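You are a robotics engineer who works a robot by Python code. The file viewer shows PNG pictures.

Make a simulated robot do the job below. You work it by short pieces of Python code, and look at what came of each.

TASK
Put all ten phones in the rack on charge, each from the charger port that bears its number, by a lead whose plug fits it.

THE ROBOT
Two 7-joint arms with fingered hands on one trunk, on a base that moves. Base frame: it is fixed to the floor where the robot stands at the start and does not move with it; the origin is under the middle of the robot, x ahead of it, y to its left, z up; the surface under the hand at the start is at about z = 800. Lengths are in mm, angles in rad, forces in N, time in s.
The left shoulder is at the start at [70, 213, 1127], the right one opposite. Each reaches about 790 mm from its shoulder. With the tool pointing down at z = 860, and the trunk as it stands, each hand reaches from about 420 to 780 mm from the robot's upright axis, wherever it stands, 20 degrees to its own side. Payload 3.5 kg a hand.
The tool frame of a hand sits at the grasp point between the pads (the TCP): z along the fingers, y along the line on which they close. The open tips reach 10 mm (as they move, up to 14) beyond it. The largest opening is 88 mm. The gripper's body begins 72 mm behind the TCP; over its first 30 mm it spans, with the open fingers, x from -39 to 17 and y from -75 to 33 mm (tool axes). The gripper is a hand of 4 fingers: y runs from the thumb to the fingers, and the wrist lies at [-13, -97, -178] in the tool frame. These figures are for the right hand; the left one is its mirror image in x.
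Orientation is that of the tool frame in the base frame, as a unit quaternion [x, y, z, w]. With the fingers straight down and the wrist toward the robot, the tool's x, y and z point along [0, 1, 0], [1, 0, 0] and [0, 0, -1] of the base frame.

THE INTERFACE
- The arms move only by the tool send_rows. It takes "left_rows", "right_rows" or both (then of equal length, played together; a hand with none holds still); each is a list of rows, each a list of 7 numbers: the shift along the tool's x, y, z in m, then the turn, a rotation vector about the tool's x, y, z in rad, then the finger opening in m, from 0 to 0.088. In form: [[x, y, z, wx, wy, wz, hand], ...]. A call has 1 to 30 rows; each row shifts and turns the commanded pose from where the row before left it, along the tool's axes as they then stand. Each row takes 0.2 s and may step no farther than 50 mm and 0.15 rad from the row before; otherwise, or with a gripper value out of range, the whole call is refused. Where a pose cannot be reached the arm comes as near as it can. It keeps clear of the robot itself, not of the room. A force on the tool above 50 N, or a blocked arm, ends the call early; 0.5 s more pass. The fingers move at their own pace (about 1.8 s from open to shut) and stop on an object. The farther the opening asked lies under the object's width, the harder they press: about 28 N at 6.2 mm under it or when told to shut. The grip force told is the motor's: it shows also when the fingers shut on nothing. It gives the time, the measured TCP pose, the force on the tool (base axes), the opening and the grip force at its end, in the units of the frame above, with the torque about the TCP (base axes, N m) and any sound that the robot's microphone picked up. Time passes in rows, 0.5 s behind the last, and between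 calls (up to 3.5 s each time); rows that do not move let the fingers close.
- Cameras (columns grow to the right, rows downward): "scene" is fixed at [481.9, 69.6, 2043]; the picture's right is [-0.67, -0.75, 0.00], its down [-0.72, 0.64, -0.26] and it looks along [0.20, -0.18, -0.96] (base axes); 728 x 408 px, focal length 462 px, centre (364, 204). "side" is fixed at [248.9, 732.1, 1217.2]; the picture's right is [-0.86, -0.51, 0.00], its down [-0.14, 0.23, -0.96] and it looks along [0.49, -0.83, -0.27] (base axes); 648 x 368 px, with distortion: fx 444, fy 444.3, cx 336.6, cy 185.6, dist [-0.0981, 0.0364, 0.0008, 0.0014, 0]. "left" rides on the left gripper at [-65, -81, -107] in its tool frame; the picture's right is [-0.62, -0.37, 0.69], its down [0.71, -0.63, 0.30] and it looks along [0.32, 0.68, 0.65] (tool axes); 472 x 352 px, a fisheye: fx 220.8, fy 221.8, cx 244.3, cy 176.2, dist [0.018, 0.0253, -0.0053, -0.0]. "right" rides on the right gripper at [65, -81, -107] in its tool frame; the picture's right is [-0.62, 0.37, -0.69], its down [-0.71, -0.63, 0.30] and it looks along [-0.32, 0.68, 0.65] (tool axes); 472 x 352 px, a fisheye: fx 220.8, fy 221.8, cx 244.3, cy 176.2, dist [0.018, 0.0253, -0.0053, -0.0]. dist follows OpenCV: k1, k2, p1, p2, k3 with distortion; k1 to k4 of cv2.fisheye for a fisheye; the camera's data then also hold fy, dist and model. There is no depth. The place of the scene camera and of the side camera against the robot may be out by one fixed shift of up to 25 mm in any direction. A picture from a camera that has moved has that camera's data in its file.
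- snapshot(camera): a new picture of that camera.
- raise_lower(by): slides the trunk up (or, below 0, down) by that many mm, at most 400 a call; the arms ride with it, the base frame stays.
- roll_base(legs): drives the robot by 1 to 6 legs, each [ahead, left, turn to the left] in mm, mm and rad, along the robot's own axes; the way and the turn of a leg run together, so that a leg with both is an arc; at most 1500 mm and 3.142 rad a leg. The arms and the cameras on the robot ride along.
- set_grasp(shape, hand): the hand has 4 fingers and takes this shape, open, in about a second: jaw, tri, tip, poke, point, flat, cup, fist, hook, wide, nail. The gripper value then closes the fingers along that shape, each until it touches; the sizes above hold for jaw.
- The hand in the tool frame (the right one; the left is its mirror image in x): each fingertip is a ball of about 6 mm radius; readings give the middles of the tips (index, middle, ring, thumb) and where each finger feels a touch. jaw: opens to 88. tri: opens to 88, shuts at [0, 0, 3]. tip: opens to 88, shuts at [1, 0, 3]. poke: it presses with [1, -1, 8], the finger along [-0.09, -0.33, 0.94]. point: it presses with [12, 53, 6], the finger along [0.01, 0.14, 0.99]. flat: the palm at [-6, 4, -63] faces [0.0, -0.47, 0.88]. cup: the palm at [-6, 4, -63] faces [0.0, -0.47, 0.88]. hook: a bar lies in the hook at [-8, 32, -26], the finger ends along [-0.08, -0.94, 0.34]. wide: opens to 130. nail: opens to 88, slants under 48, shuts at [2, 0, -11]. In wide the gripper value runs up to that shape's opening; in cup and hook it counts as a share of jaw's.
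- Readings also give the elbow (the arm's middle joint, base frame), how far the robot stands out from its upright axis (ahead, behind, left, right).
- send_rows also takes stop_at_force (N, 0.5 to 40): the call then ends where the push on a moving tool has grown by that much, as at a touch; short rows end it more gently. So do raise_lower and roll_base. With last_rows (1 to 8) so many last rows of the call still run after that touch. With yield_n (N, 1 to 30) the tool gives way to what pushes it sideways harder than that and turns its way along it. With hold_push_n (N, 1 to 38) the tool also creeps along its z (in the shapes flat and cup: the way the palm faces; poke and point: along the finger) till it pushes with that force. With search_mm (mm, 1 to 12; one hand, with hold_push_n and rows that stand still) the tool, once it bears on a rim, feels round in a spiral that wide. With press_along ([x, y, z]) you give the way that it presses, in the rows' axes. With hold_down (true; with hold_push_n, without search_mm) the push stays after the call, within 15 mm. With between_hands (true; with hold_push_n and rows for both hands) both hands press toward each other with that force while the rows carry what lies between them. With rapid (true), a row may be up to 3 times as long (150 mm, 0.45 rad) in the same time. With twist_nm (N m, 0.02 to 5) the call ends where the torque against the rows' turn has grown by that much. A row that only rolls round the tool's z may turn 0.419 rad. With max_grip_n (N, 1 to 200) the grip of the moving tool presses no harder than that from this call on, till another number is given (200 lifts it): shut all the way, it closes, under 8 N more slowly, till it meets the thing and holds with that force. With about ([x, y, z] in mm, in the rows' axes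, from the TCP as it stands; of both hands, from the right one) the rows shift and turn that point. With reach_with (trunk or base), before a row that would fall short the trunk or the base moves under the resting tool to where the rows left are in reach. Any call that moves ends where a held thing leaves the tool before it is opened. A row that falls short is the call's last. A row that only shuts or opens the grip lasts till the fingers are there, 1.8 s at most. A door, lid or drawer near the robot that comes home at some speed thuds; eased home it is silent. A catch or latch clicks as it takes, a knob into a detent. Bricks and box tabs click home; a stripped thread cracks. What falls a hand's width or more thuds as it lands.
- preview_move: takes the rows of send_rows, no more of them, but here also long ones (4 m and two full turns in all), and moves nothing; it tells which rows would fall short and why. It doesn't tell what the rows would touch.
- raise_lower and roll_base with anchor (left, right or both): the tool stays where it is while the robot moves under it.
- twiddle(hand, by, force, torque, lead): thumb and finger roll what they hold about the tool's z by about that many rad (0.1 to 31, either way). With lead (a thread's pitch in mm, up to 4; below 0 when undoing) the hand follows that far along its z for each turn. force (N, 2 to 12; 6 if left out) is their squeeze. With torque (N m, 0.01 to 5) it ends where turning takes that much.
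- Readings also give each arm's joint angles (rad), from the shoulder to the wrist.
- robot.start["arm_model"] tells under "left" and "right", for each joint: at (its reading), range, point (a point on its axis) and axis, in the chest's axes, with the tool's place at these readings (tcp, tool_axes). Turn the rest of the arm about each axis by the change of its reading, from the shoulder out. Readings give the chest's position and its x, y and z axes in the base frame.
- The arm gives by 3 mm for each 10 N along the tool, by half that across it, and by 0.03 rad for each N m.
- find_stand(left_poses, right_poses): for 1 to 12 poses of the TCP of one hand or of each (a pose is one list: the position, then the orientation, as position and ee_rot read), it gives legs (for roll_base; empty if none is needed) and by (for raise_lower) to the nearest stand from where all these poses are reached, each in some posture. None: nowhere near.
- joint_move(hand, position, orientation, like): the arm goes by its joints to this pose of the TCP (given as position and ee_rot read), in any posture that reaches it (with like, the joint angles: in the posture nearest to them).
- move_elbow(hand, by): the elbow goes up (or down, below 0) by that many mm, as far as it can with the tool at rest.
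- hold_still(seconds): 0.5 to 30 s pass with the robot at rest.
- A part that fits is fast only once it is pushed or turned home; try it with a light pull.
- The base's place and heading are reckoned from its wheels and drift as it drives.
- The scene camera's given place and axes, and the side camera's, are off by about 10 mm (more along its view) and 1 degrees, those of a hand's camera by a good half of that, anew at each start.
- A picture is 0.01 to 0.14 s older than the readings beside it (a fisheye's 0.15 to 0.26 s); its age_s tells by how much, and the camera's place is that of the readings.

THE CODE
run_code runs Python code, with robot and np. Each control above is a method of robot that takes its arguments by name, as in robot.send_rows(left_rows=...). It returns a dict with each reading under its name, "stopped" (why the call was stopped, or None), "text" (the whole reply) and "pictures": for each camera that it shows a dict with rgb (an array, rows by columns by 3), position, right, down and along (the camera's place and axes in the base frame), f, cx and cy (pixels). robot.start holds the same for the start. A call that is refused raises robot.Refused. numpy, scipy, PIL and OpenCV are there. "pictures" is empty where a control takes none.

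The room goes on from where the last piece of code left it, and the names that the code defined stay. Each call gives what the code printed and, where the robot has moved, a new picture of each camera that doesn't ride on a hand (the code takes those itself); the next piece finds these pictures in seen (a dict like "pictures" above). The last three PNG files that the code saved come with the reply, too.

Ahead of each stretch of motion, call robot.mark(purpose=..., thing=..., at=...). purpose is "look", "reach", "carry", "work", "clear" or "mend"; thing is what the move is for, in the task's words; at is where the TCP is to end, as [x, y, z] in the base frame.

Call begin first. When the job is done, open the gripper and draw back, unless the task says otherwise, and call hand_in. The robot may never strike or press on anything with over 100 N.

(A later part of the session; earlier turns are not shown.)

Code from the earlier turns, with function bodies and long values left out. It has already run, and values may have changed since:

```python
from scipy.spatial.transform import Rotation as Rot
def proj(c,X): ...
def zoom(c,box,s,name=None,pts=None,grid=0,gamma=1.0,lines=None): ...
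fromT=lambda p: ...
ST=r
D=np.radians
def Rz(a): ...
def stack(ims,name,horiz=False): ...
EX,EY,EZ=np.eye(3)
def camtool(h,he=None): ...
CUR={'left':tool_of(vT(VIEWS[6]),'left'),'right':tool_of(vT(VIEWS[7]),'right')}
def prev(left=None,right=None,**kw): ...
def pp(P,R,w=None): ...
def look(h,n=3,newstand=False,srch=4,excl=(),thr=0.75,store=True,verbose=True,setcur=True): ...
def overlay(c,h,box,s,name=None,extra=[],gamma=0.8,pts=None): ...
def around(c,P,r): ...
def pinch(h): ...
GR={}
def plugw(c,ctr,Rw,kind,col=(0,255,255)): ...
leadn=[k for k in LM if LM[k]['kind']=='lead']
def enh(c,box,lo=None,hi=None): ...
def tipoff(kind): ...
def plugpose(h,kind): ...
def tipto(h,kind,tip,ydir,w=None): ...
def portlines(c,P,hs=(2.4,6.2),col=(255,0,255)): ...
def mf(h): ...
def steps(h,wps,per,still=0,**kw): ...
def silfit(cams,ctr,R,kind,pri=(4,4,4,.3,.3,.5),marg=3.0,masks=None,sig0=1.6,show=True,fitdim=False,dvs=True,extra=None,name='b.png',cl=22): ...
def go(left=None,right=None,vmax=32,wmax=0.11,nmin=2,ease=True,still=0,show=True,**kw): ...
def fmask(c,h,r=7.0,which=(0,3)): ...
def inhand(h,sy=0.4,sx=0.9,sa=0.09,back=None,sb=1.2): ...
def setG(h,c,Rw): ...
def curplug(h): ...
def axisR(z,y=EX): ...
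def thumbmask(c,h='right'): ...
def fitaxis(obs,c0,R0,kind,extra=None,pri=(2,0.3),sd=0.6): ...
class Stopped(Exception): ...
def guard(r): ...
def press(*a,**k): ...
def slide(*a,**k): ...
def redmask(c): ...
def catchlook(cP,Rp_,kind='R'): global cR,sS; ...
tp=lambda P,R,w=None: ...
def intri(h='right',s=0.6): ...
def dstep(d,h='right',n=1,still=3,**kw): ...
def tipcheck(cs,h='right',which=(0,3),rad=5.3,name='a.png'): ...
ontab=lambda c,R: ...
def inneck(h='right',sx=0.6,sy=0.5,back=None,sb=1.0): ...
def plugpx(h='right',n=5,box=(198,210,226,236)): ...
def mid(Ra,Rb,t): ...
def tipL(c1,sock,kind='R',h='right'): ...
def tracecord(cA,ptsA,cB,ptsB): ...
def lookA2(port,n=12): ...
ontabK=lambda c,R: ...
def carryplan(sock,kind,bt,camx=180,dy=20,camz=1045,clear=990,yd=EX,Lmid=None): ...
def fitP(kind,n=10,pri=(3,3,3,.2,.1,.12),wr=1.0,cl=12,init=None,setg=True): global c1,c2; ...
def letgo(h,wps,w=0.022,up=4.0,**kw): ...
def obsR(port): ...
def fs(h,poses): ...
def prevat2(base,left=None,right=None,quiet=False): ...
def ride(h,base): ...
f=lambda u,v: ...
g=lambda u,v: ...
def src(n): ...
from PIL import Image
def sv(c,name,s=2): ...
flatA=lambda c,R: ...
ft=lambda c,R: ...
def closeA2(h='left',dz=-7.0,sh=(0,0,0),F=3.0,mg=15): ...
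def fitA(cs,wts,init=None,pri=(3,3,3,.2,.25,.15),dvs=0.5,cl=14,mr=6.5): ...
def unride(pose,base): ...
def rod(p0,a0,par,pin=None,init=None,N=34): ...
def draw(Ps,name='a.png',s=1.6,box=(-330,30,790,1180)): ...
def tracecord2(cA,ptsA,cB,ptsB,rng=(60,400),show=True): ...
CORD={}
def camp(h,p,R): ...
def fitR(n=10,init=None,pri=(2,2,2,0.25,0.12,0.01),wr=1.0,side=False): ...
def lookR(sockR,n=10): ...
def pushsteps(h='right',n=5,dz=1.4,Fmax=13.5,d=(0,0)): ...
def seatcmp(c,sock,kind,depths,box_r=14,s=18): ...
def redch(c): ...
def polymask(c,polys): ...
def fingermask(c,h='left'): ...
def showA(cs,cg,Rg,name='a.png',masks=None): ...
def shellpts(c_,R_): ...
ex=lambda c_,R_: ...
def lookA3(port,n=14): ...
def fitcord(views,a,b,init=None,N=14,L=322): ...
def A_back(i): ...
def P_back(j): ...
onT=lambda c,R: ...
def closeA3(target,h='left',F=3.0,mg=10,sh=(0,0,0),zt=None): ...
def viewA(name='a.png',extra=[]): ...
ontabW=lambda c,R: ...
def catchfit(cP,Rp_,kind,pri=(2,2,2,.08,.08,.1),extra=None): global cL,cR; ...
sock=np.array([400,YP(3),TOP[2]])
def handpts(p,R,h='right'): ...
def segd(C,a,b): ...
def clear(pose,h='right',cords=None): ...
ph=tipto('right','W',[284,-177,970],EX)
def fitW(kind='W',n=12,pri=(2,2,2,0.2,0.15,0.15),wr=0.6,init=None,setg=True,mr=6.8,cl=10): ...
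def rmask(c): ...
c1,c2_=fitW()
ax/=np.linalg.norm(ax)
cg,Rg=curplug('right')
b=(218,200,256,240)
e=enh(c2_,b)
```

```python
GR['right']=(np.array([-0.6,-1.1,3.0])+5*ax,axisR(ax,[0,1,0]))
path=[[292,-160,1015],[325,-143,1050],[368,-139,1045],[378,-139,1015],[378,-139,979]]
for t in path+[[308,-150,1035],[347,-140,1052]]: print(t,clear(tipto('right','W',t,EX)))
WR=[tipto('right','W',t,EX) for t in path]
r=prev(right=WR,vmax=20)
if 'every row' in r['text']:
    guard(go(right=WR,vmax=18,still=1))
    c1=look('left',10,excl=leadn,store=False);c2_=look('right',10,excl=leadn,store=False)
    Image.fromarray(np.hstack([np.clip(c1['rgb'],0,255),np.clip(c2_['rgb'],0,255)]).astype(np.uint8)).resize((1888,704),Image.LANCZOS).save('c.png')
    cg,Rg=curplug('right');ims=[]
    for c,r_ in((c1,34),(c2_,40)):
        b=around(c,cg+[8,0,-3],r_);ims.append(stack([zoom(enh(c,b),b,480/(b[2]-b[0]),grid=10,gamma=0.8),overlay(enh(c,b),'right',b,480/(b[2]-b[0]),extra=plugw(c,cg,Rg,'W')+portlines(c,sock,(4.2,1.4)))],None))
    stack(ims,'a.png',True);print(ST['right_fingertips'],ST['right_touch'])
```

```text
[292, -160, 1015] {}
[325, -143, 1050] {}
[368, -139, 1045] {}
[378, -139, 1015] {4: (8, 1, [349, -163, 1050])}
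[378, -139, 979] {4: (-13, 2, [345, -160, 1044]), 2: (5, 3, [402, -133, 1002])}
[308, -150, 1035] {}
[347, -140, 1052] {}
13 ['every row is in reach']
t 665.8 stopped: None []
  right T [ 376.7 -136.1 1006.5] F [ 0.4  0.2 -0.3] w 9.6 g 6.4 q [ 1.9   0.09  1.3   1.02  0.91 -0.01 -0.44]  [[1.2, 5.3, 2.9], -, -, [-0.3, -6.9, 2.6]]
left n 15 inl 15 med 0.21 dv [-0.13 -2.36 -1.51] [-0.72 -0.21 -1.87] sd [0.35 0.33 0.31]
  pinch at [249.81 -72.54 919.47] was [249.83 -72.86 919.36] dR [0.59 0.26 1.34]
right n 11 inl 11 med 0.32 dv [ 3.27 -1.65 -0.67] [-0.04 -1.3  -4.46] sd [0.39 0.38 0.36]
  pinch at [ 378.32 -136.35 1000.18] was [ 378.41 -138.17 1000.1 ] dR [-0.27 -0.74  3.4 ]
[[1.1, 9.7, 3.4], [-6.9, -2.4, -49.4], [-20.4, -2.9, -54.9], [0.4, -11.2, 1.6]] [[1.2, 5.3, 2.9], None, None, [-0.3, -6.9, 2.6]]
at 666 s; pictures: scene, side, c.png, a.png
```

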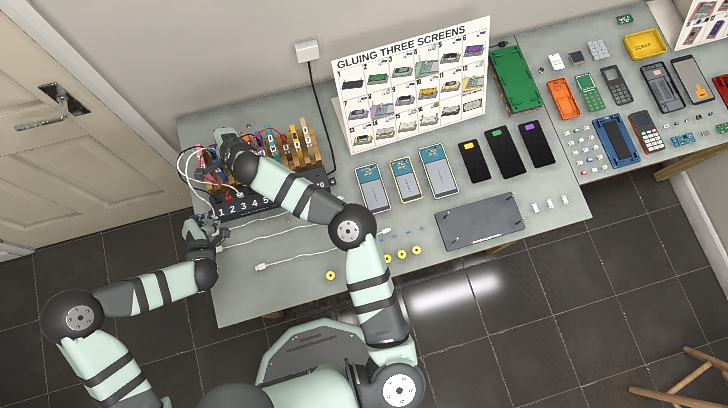

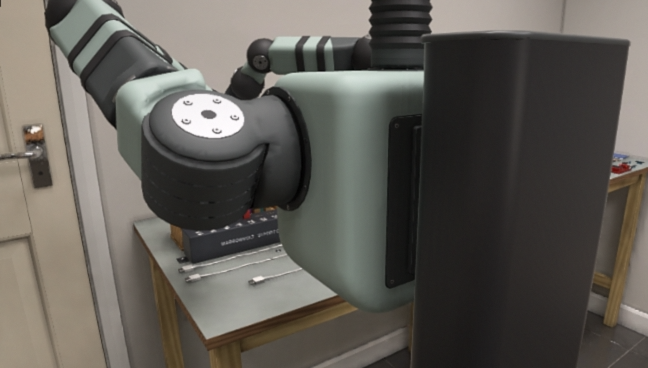

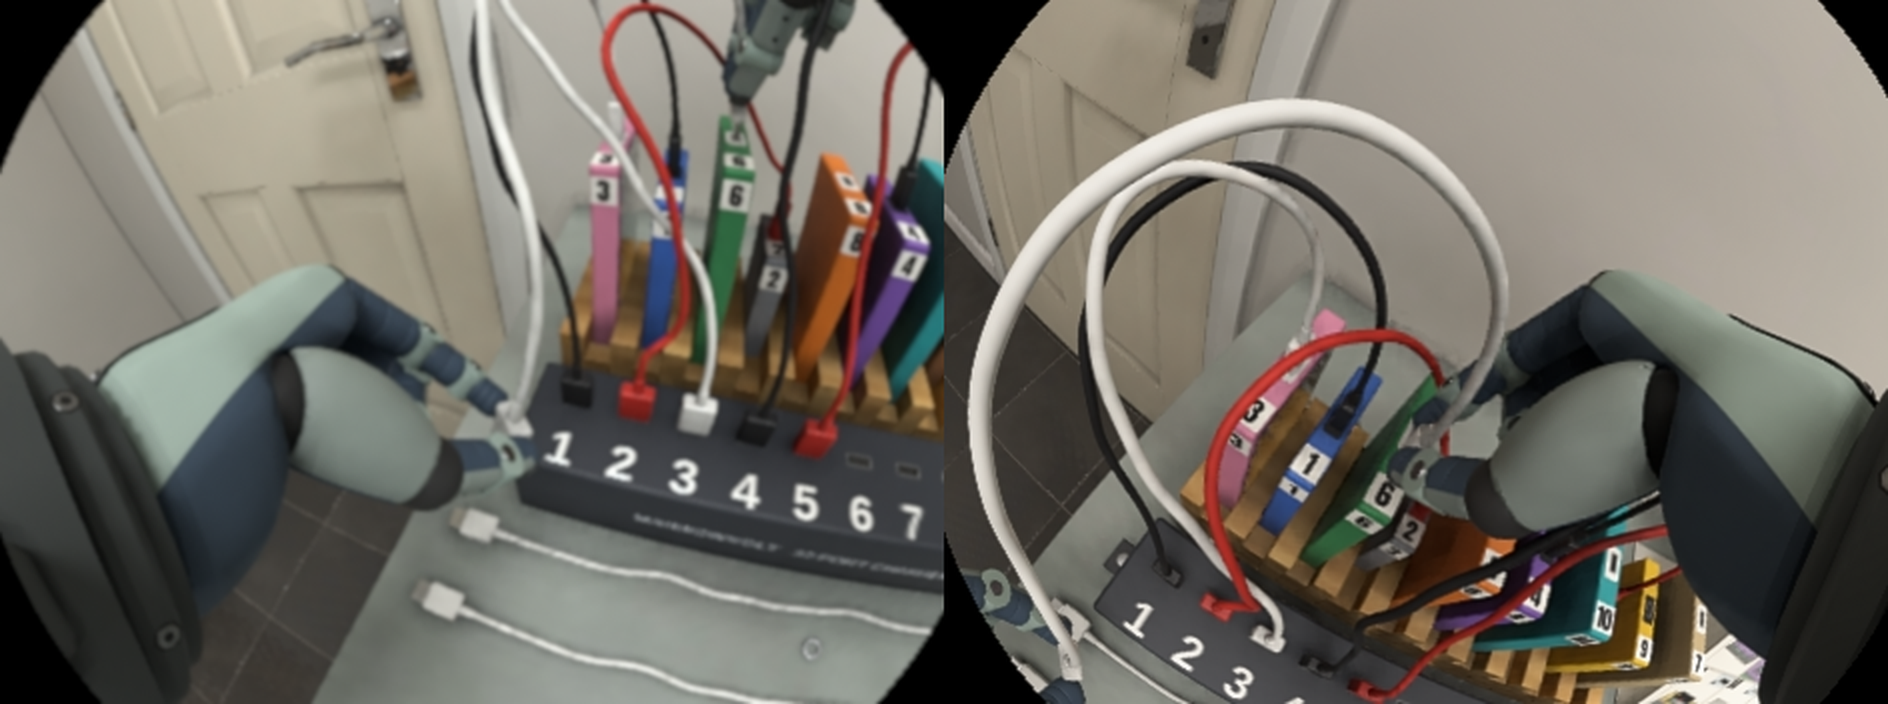

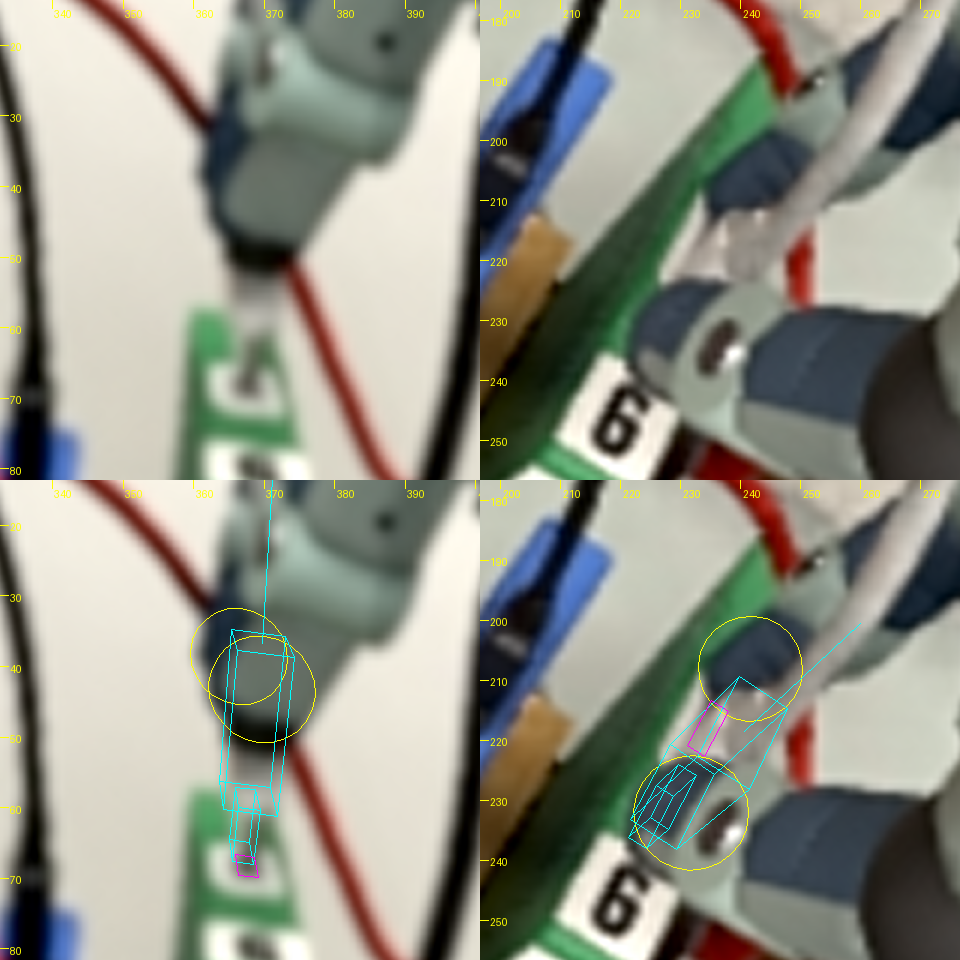

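```python
Q=Rot.from_rotvec([D(-3.0),0,0]);cg,Rg=curplug('right');pc=cg-5*Rg[:,2];setG('right',pc+Q.apply(cg-pc)+[0,-0.2,0],Q.as_matrix()@Rg);print(plugpose('right','W')[0],GR['right'])
sockR=sock+[0,0.1,0]
guard(go(right=[tipto('right','W',[392,-139.5,976],EX),tipto('right','W',sockR+[0,0,4],EX)],vmax=9,still=2))
def lookW(sockR,kind='W',n=12,hs=(4.2,1.4)):
    c1=look('left',n,excl=leadn,verbose=False,store=False);c2=look('right',n,excl=leadn,verbose=False,store=False)
    t,Rw=plugpose('right',kind);print('tip-sock',t-sockR,'axis',Rw[:,2],'tips',ST['right_fingertips'][0],ST['right_fingertips'][3],'F',mf('right'),'nlm',len(c1['v'].get('M',{})),len(c2['v'].get('M',{})))
    cg,Rg=curplug('right');ims=[]
    for x,rr,z in((c1,19,10),(c2,24,12)):
        b=around(x,sockR+[0,0,z],rr);e=enh(x,b);s=500/(b[2]-b[0])
        ims.append(stack([zoom(e,b,s,grid=5,gamma=1.0),zoom(e,b,s,gamma=1.0,lines=plugw(x,cg,Rg,kind)+portlines(x,sockR,hs))],None))
    stack(ims,'a.png',True);return c1,c2
c1,c2_=lookW(sockR)
```

```text
[ 377.92 -138.52  979.11] (array([-2.68, -1.2 ,  7.56]), array([[ 0.93, -0.01, -0.38],
       [-0.  ,  1.  , -0.02],
       [ 0.38,  0.02,  0.93]]))
t 667.3 stopped: None []
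  right T [ 399.2 -140.2 1001.4] F [ 0.3 -0.4 -0.2] w 9.6 g 6.3 q [ 1.87  0.06  1.28  0.88  0.85 -0.07 -0.48]  [[1.6, 5.0, 3.8], -, -, [-0.2, -7.3, 1.4]]
tip-sock [-0.55 -1.05  5.29] axis [ 0. -0. -1.] tips [1.1, 9.7, 3.4] [0.4, -11.2, 1.6] F [ 0.26 -0.44 -0.22] nlm 15 8
at 667 s; pictures: scene, side, a.png
```

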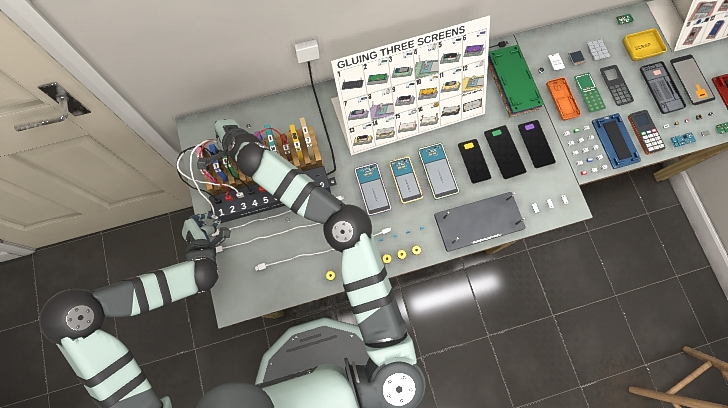

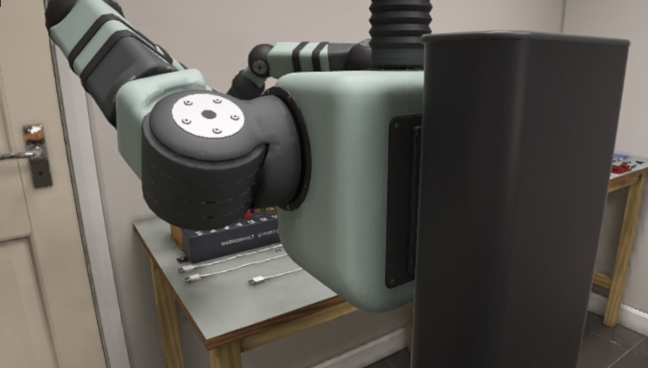

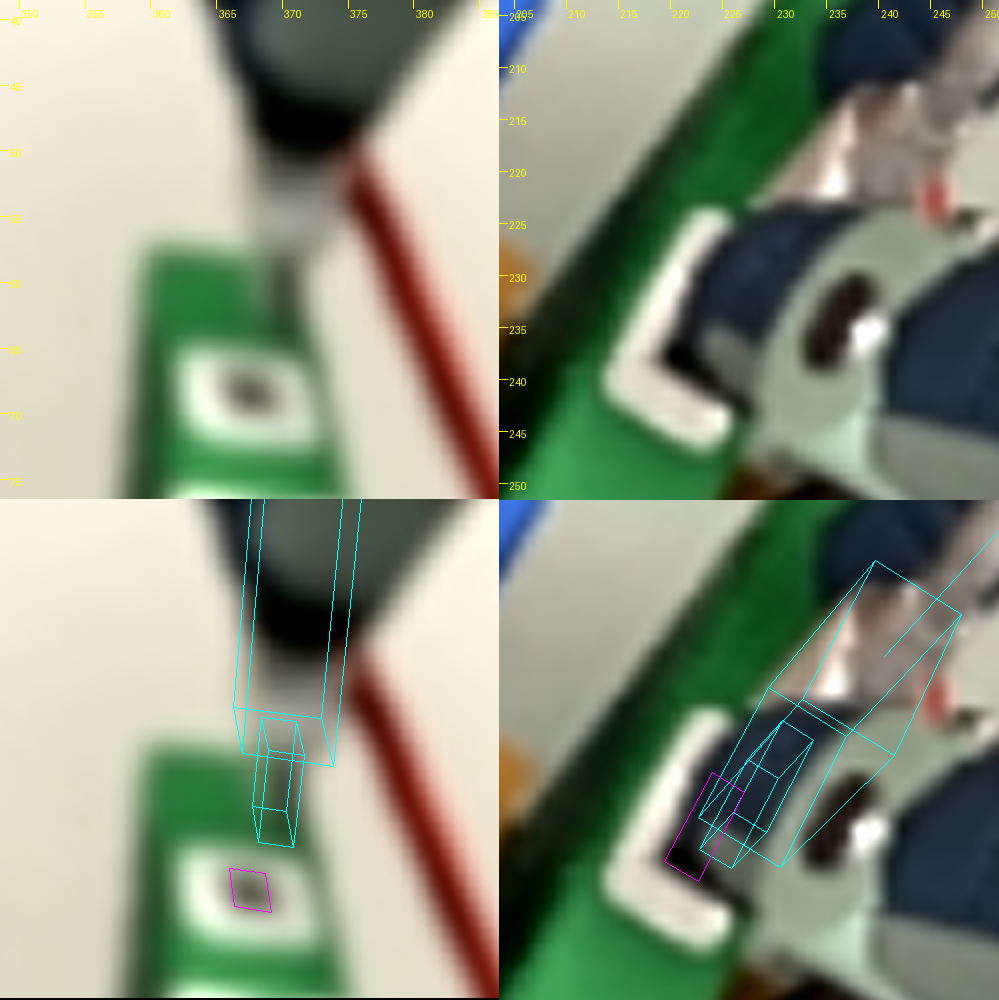

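```python
dstep([0.5,1.6,-3.2],n=2,still=2)
c1,c2_=lookW(sockR)
```

```text
t 668.2 stopped None [] cmd [ 0.5  1.6 -3.2] read [-0.24  1.12 -3.3 ] F [-0.14 -0.07  0.19] g 6.1 right_touch: [[1.7, 4.3, 2.7], -, -, [-0.5, -6.8, 2.2]]
   tips [1.1, 9.7, 3.4] [-6.9, -2.4, -49.4] [0.4, -11.2, 1.6] w  px [198.   229.77]
tip-sock [-0.46  0.83  1.59] axis [ 0. -0. -1.] tips [1.1, 9.7, 3.4] [0.4, -11.2, 1.6] F [-0.14 -0.07  0.19] nlm 14 8
at 668 s; pictures: scene, side, a.png
```

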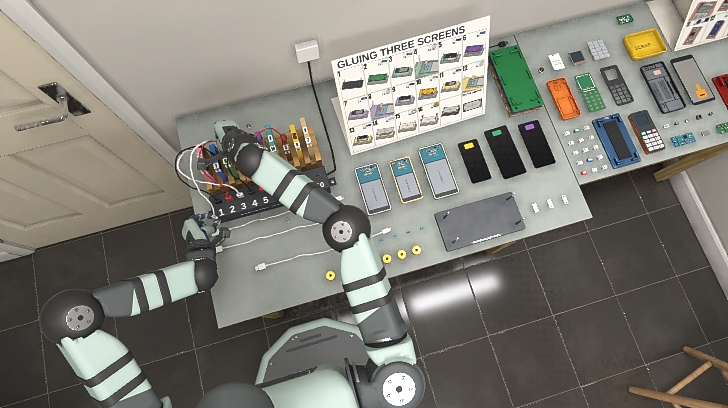

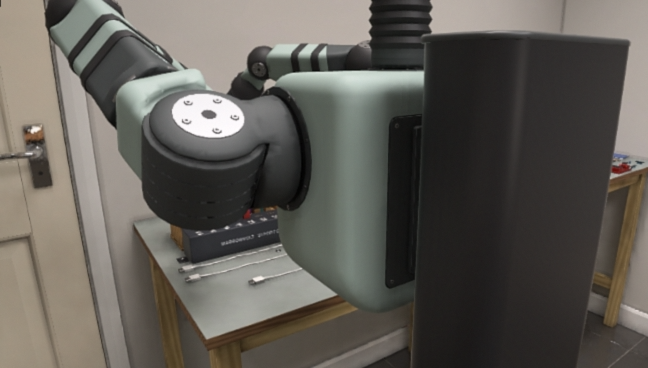

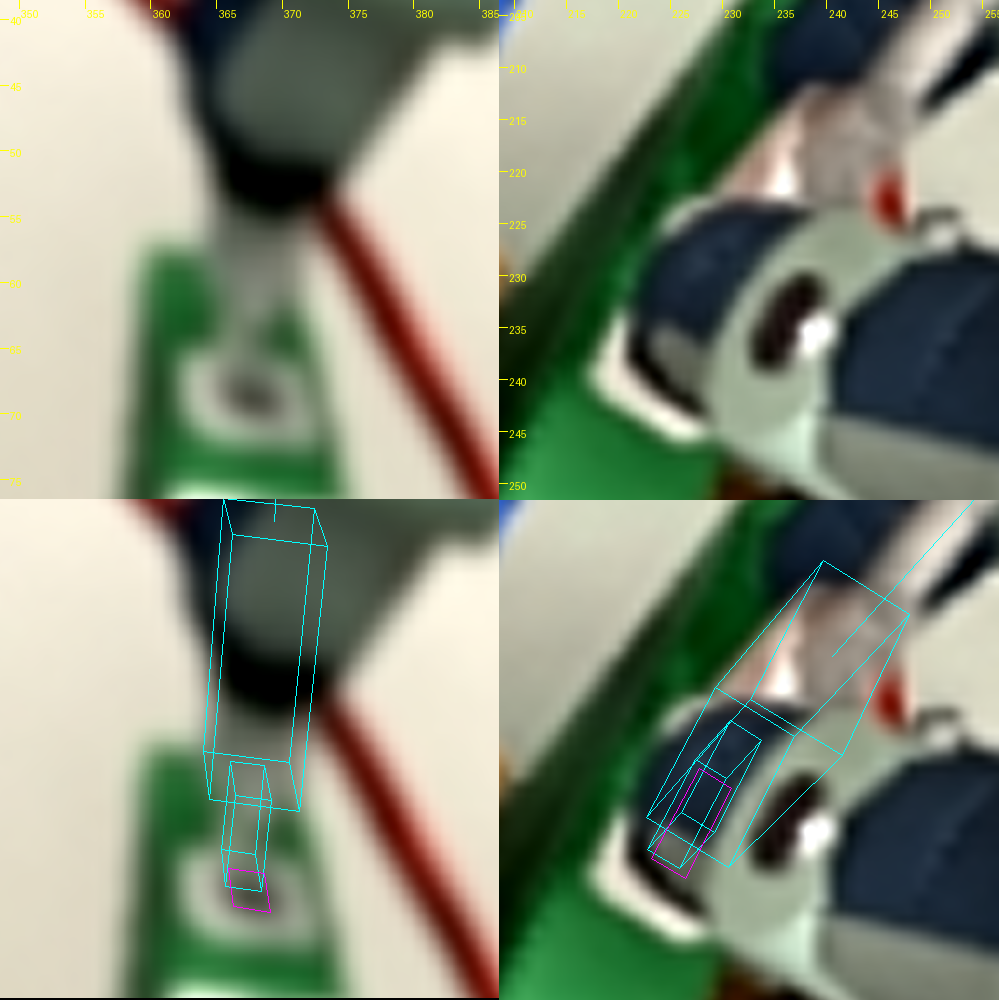

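```python
robot.mark(purpose='work',thing='white lead into phone 6 (green)',at=fromT(tipto('right','W',sockR-[0,0,7],EX)[0]).tolist())
p,R=CUR['right']
guard(steps('right',[(p+[0.4,-0.6,-0.3],R),(p+[0.4,-0.6,-5.5],R)],[1,4],stop_at_force=2,still=1))
c1,c2_=lookW(sockR)
```

```text
t 669.8 stopped stopped in row 5 (right hand): the force [] cmd [ 0.4 -0.6 -5.5] read [ 1.74  0.33 -2.6 ] F [-0.81  0.48 -0.2 ] g 6.0 right_touch: [[1.1, 5.6, 2.7], -, -, [-0.1, -6.9, 1.4]]
tip-sock [ 1.4  -0.19 -1.37] axis [ 0.   -0.01 -1.  ] tips [1.1, 9.7, 3.4] [0.4, -11.2, 1.6] F [-0.81  0.48 -0.2 ] nlm 14 8
at 670 s; pictures: scene, side, a.png
```

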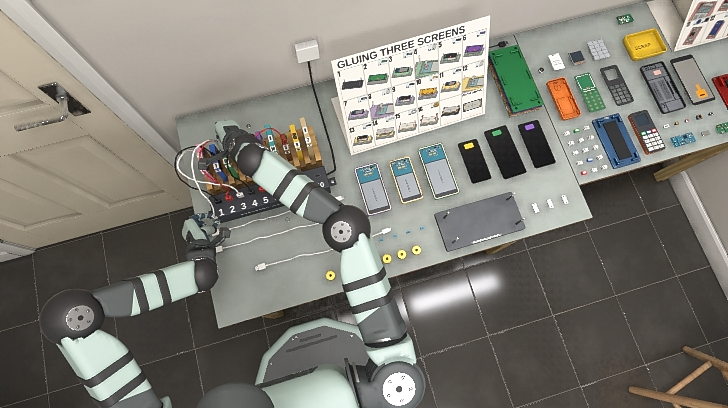

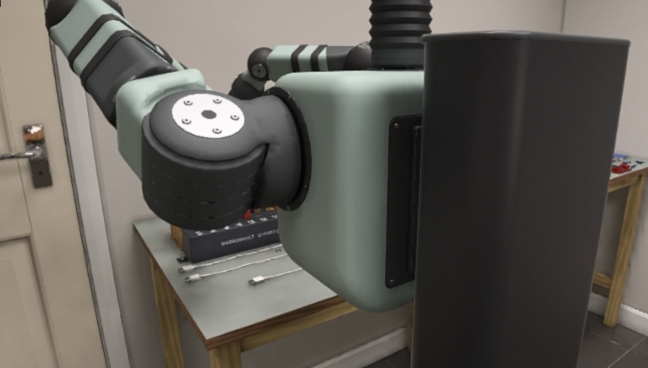

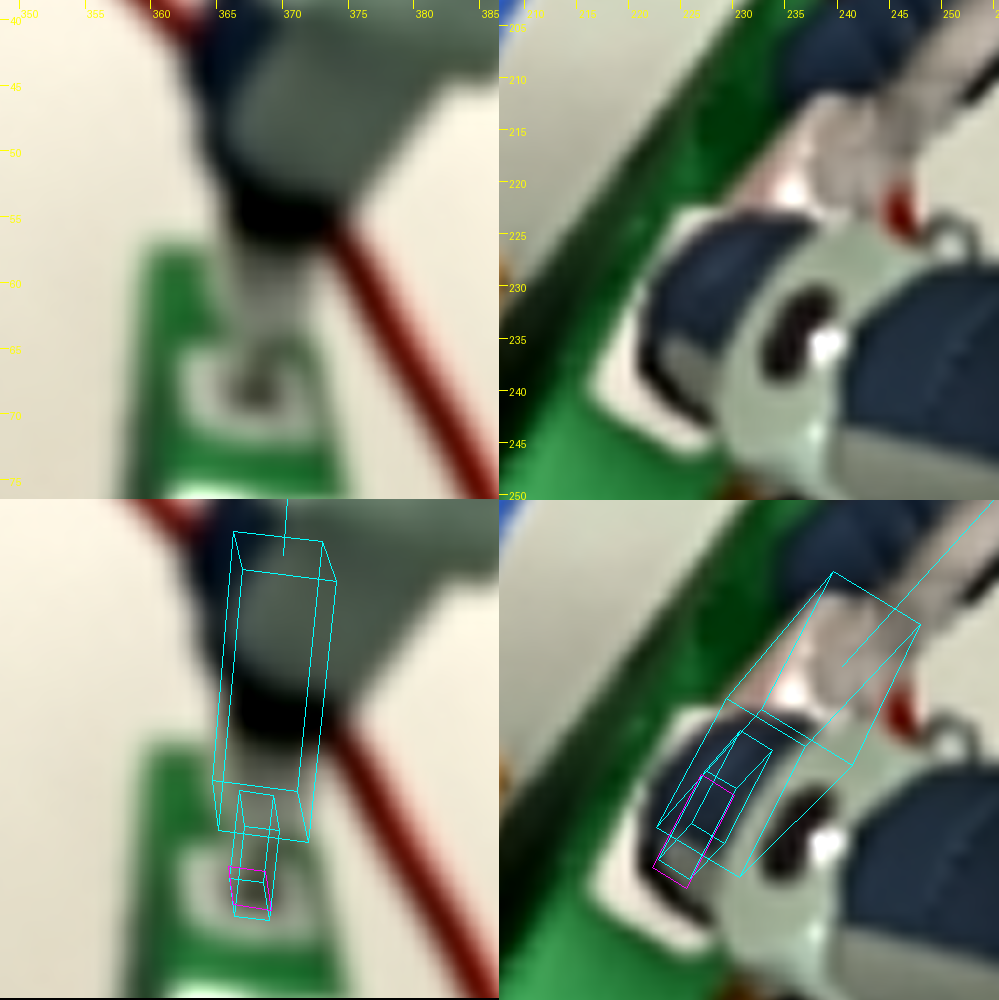

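```python
slide('right',4,[-1.1,-0.1,0],n=2,still=4,max_grip_n=10)
c1,c2_=lookW(sockR)
```

```text
t 671.3 stopped: None []
  right T [ 400.4 -138.5  993.1] F [-0.5  0.   3.2] w 8.6 g 10.0 q [ 1.85  0.06  1.27  0.88  0.83 -0.07 -0.48]  [[2.0, 4.5, 3.1], -, -, [1.1, -6.3, 1.7]]
moved [-0.36  0.26 -2.4 ] meanF [-0.51  0.01  3.17]
tip-sock [ 0.33 -0.39 -2.95] axis [ 0. -0. -1.] tips [3.4, 7.8, 3.1] [0.4, -11.2, 1.6] F [-0.51  0.01  3.17] nlm 14 8
at 671 s; pictures: scene, side, a.png
```

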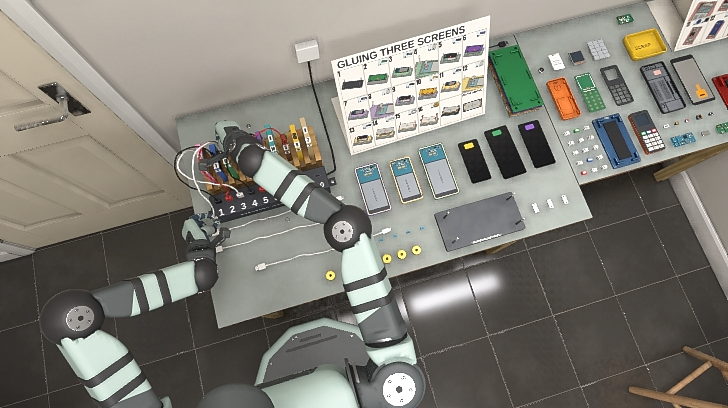

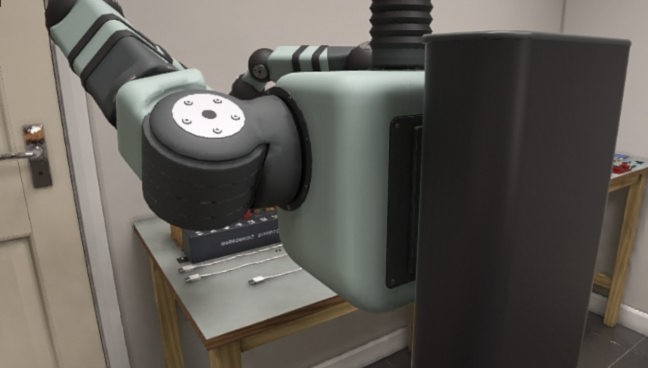

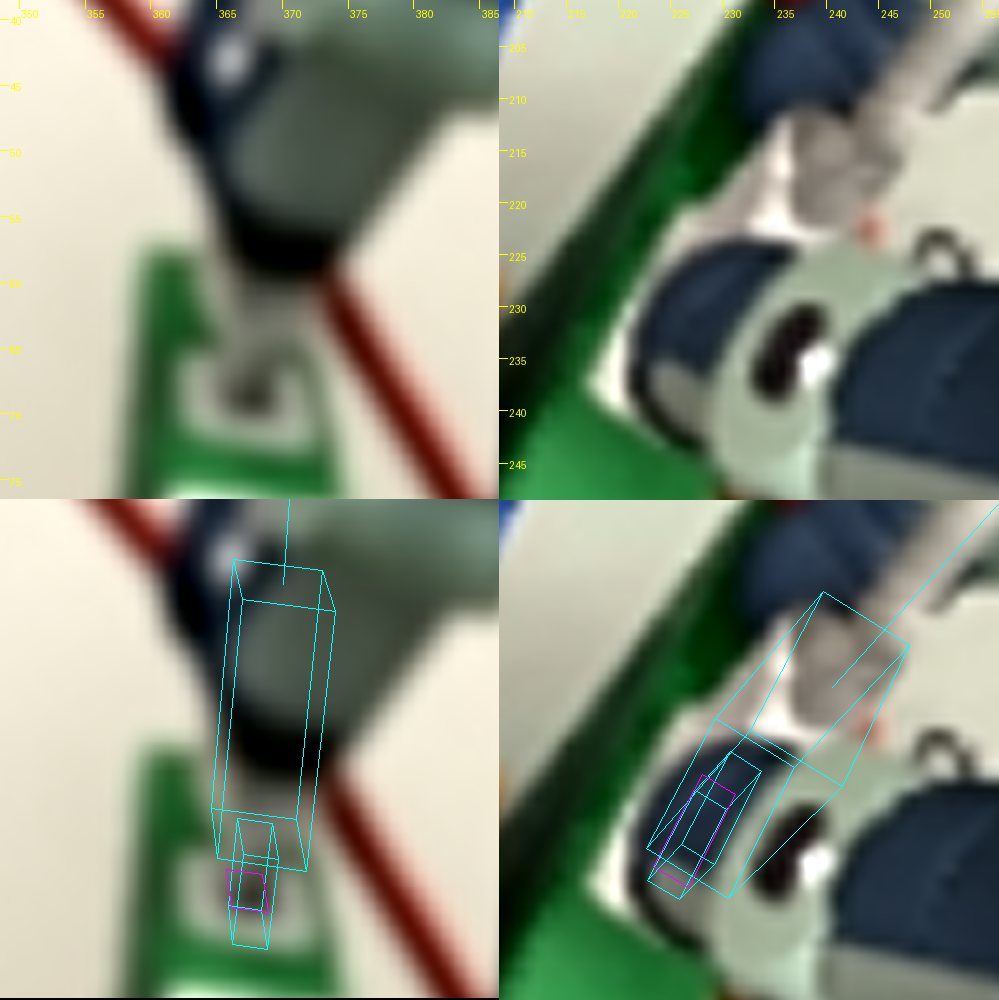

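```python
slide('right',3,[-0.3,-2.0,0],n=3,still=3)
c1,c2_=lookW(sockR)
```

```text
t 672.6 stopped: None []
  right T [ 399.5 -140.2  993.3] F [-0.1  0.4  3.2] w 8.6 g 9.6 q [ 1.85  0.07  1.27  0.89  0.83 -0.07 -0.48]  [[2.9, 4.2, 3.6], -, -, [1.0, -6.9, 2.2]]
moved [-0.92 -1.71  0.2 ] meanF [-0.15  0.42  3.16]
tip-sock [ 0.08 -1.93 -2.59] axis [ 0. -0. -1.] tips [3.4, 7.8, 3.1] [0.4, -11.2, 1.6] F [-0.15  0.42  3.16] nlm 14 8
at 673 s; pictures: scene, side, a.png
```

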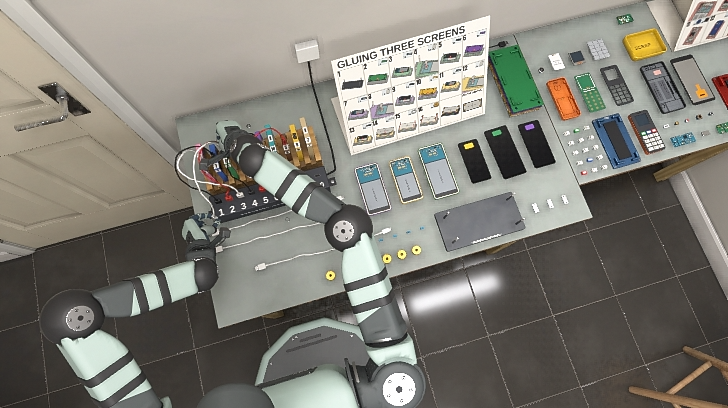

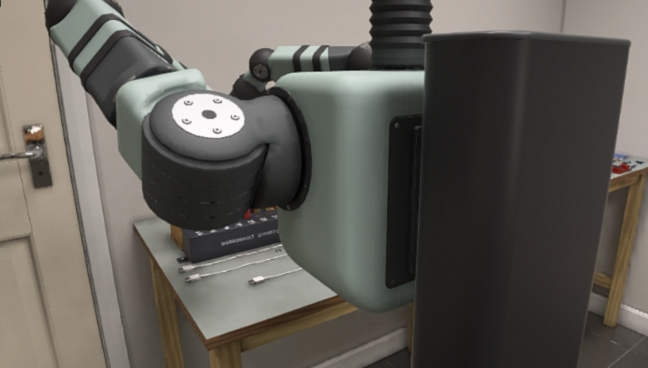

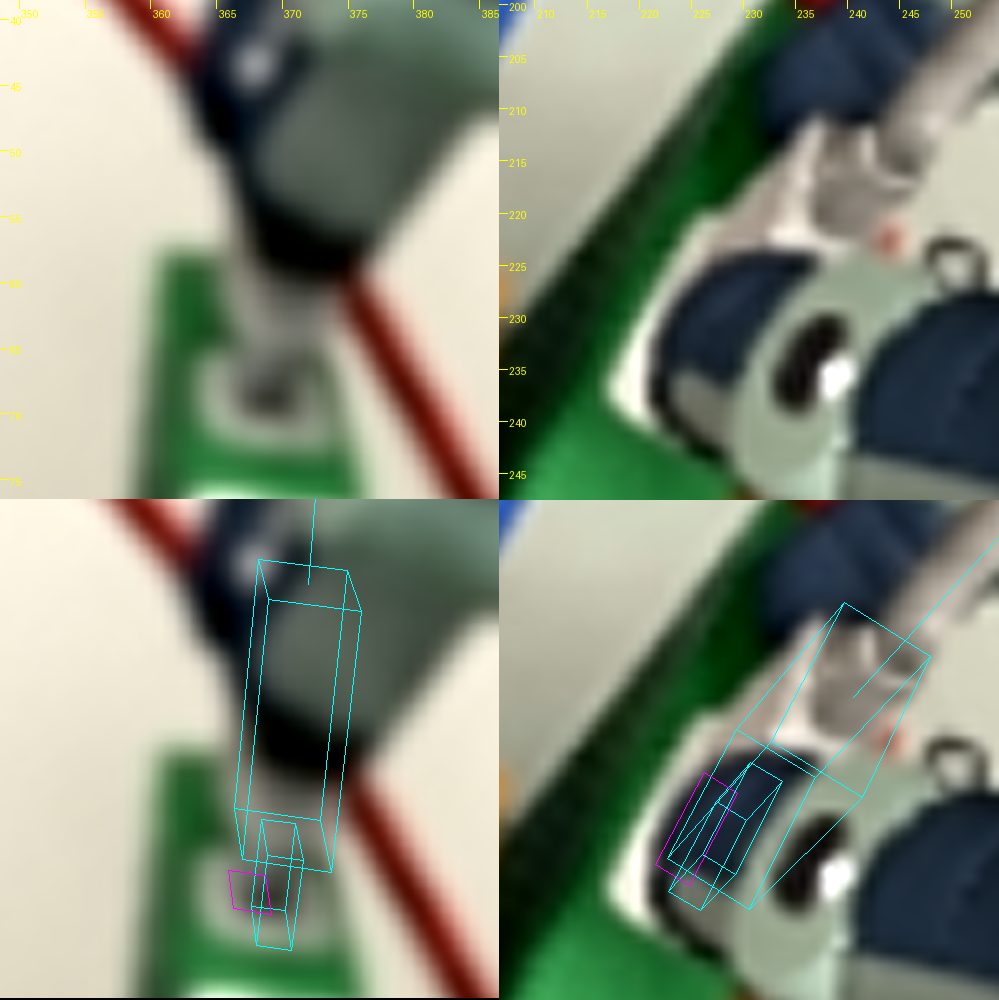

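```python
Rn=Rz(D(-8))@CUR['right'][1]
slide('right',3.5,[0,-0.6,0],n=4,still=3,Rn=Rn)
c1,c2_=lookW(sockR)
```

```text
t 674.4 stopped: None []
  right T [ 399.5 -142.4  993.7] F [-0.  -0.2  3.1] w 8.6 g 10.1 q [ 1.86  0.04  1.28  0.91  0.9   0.04 -0.35]  [[2.1, 3.9, 2.8], -, -, [0.4, -7.0, 3.2]]
moved [ 0.03 -2.24  0.4 ] meanF [-0.02 -0.2   3.13]
tip-sock [-0.72 -3.03 -2.48] axis [ 0. -0. -1.] tips [2.9, 6.6, 3.4] [-0.6, -11.5, 2.1] F [-0.02 -0.2   3.13] nlm 14 7
at 675 s; pictures: scene, side, a.png
```

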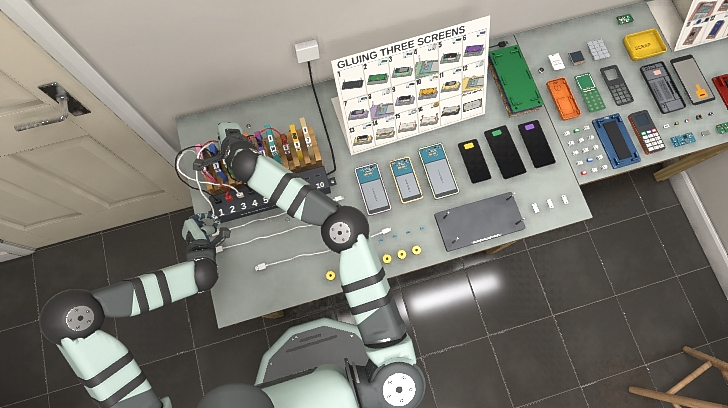

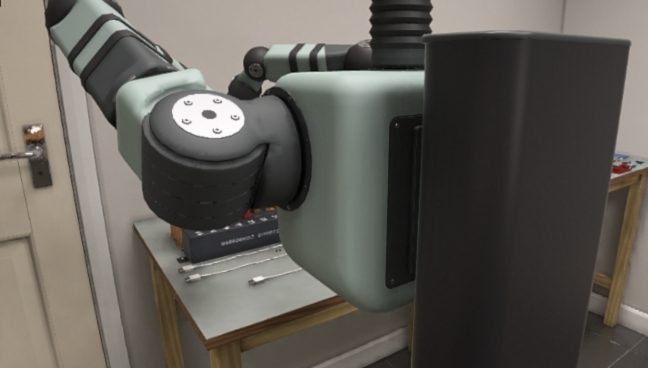

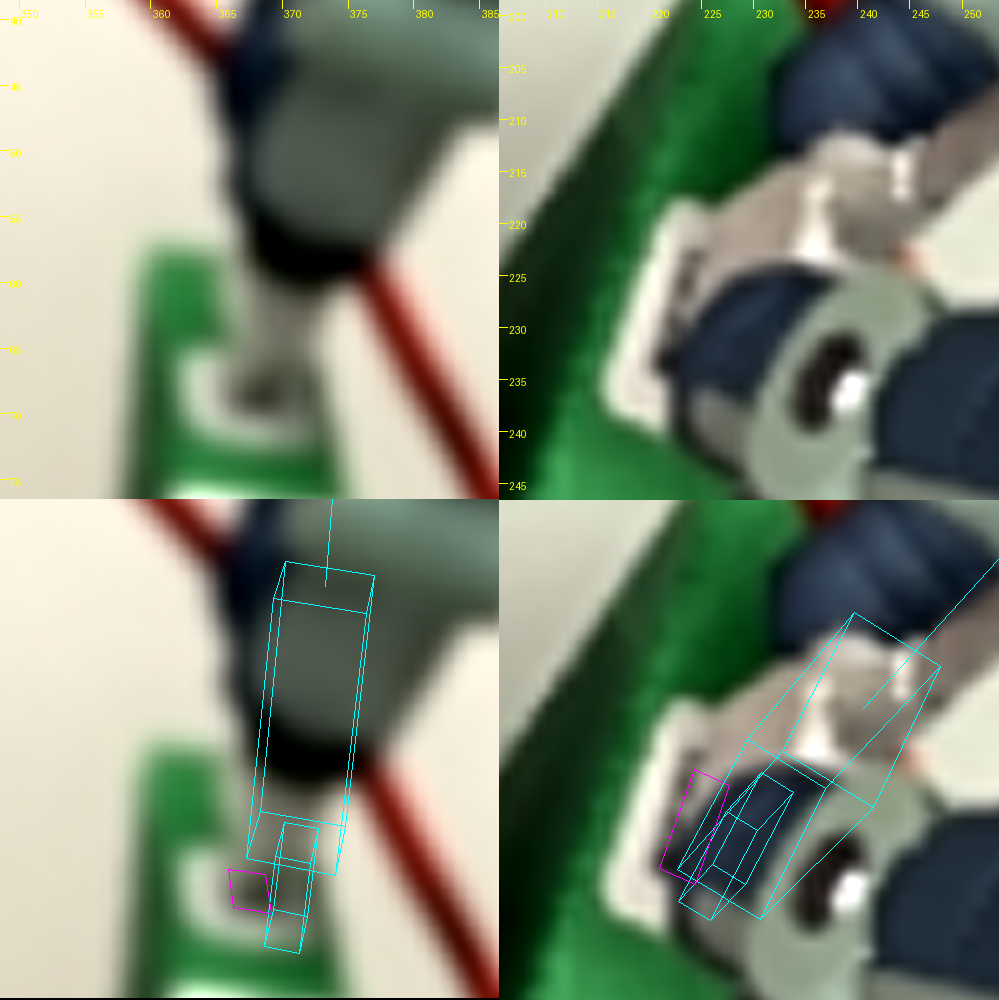

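```python
c1=look('left',20,excl=leadn,verbose=False,store=False);c2_=look('right',20,excl=leadn,verbose=False,store=False)
def ptsview(c,b,s,lines=[],g=0.8,lo=None,hi=None):
    e=enh(c,b) if lo is None else enh(c,b,lo,hi);return zoom(e,b,s,grid=5,gamma=g,lines=lines)
up_=axisR([0,0,-1]);cs_=sockR+[0,0,tipoff('W')-0.5]
stack([ptsview(c2_,(212,205,252,245),18),ptsview(c2_,(212,205,252,245),18,plugw(c2_,cs_,up_,'W'))],'a.png',True)
stack([ptsview(c1,(356,48,382,78),22),ptsview(c1,(356,48,382,78),22,plugw(c1,cs_,up_,'W'))],'b.png',True)
print(ST['right_fingertips'],ST['right_touch'],[CUR['right'][0]+CUR['right'][1]@np.array(t)-sockR for t in np.array(ST['right_fingertips'])[[0,3]]])
```

```text
[[2.9, 6.6, 3.4], [-6.9, -2.4, -49.4], [-20.4, -2.9, -54.9], [-0.6, -11.5, 2.1]] [[2.1, 3.9, 2.8], None, None, [0.4, -7.0, 3.2]] [array([ 7.34, -0.42, 20.33]), array([-11.1 ,  -1.57,  19.83])]
at 675 s; pictures: a.png, b.png
```

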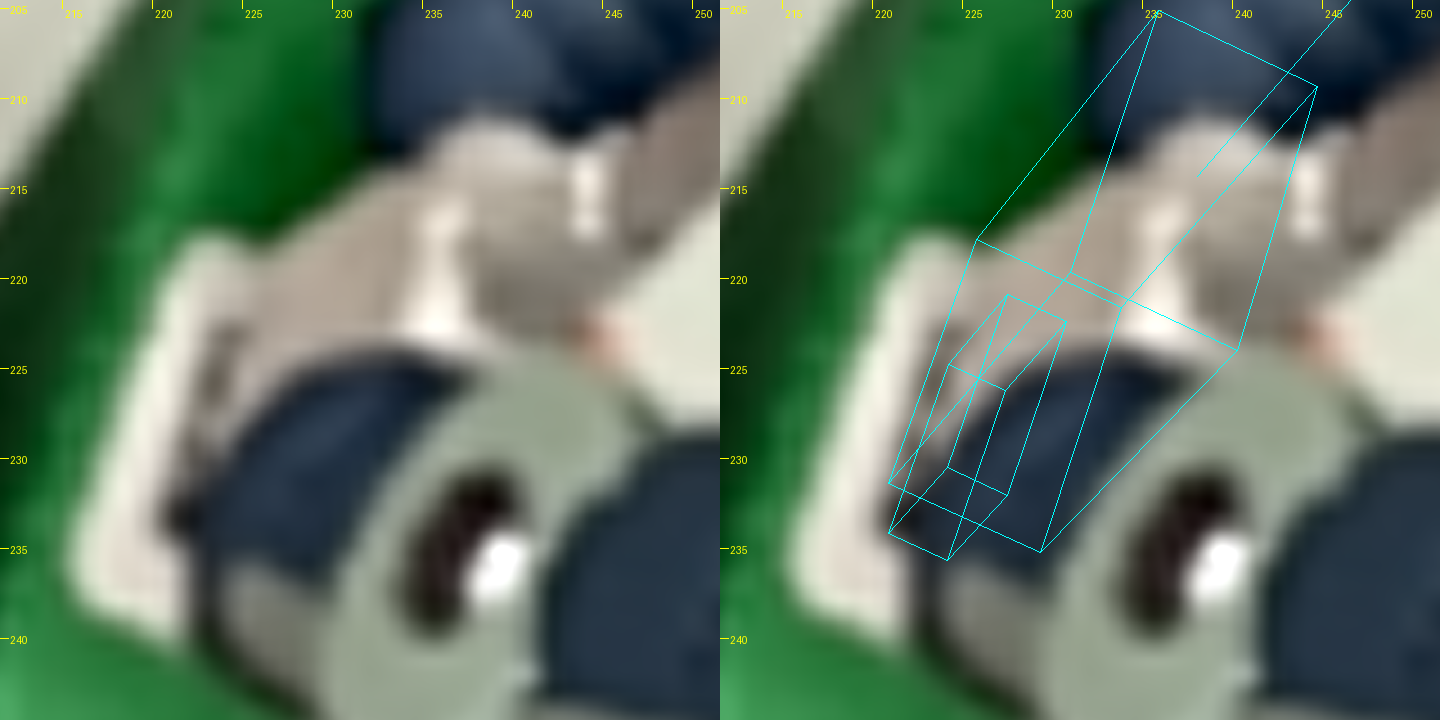

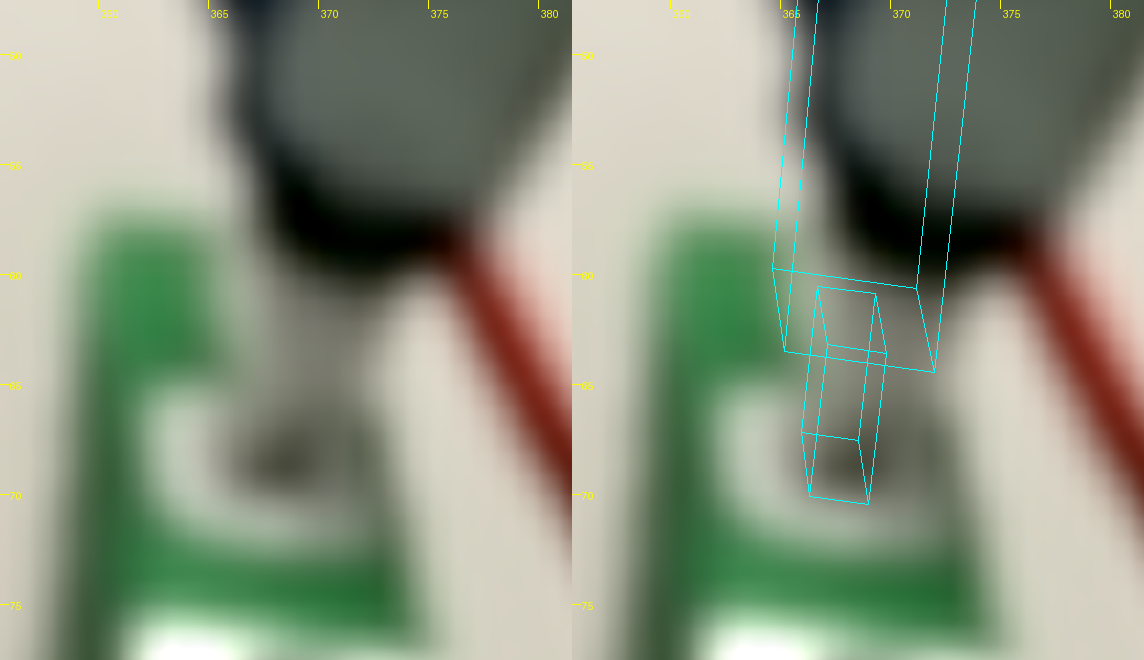

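```python
p,R=CUR['right'];pc=pinch('right');R2_=Rz(D(5))@R
guard(steps('right',[pp(pc+[1.2,0.5,0.3],R),pp(pc+[3.2,1.5,0.8],R2_),pp(pc+[2.2,1.8,5.0],R2_)],[2,3,2],still=2,max_grip_n=6))
c1,c2_=lookW(sockR)
stack([ptsview(c2_,(212,205,252,245),18),ptsview(c2_,(212,205,252,245),18,plugw(c2_,*curplug('right'),'W'))],'b.png',True);print(ST['right_touch'])
```

```text
t 676.7 stopped None [] cmd [2.33 1.84 5.  ] read [3.14 3.08 2.9 ] F [-0.82  0.1  -0.92] g 5.8 right_touch: [[0.8, 4.6, 3.0], -, -, [-0.2, -8.0, 3.3]]
tip-sock [ 1.6  -1.56  1.34] axis [ 0. -0. -1.] tips [1.5, 7.6, 3.1] [0.3, -11.7, 2.7] F [-0.82  0.1  -0.92] nlm 15 5
[[0.8, 4.6, 3.0], None, None, [-0.2, -8.0, 3.3]]
at 677 s; pictures: scene, side, a.png, b.png
```

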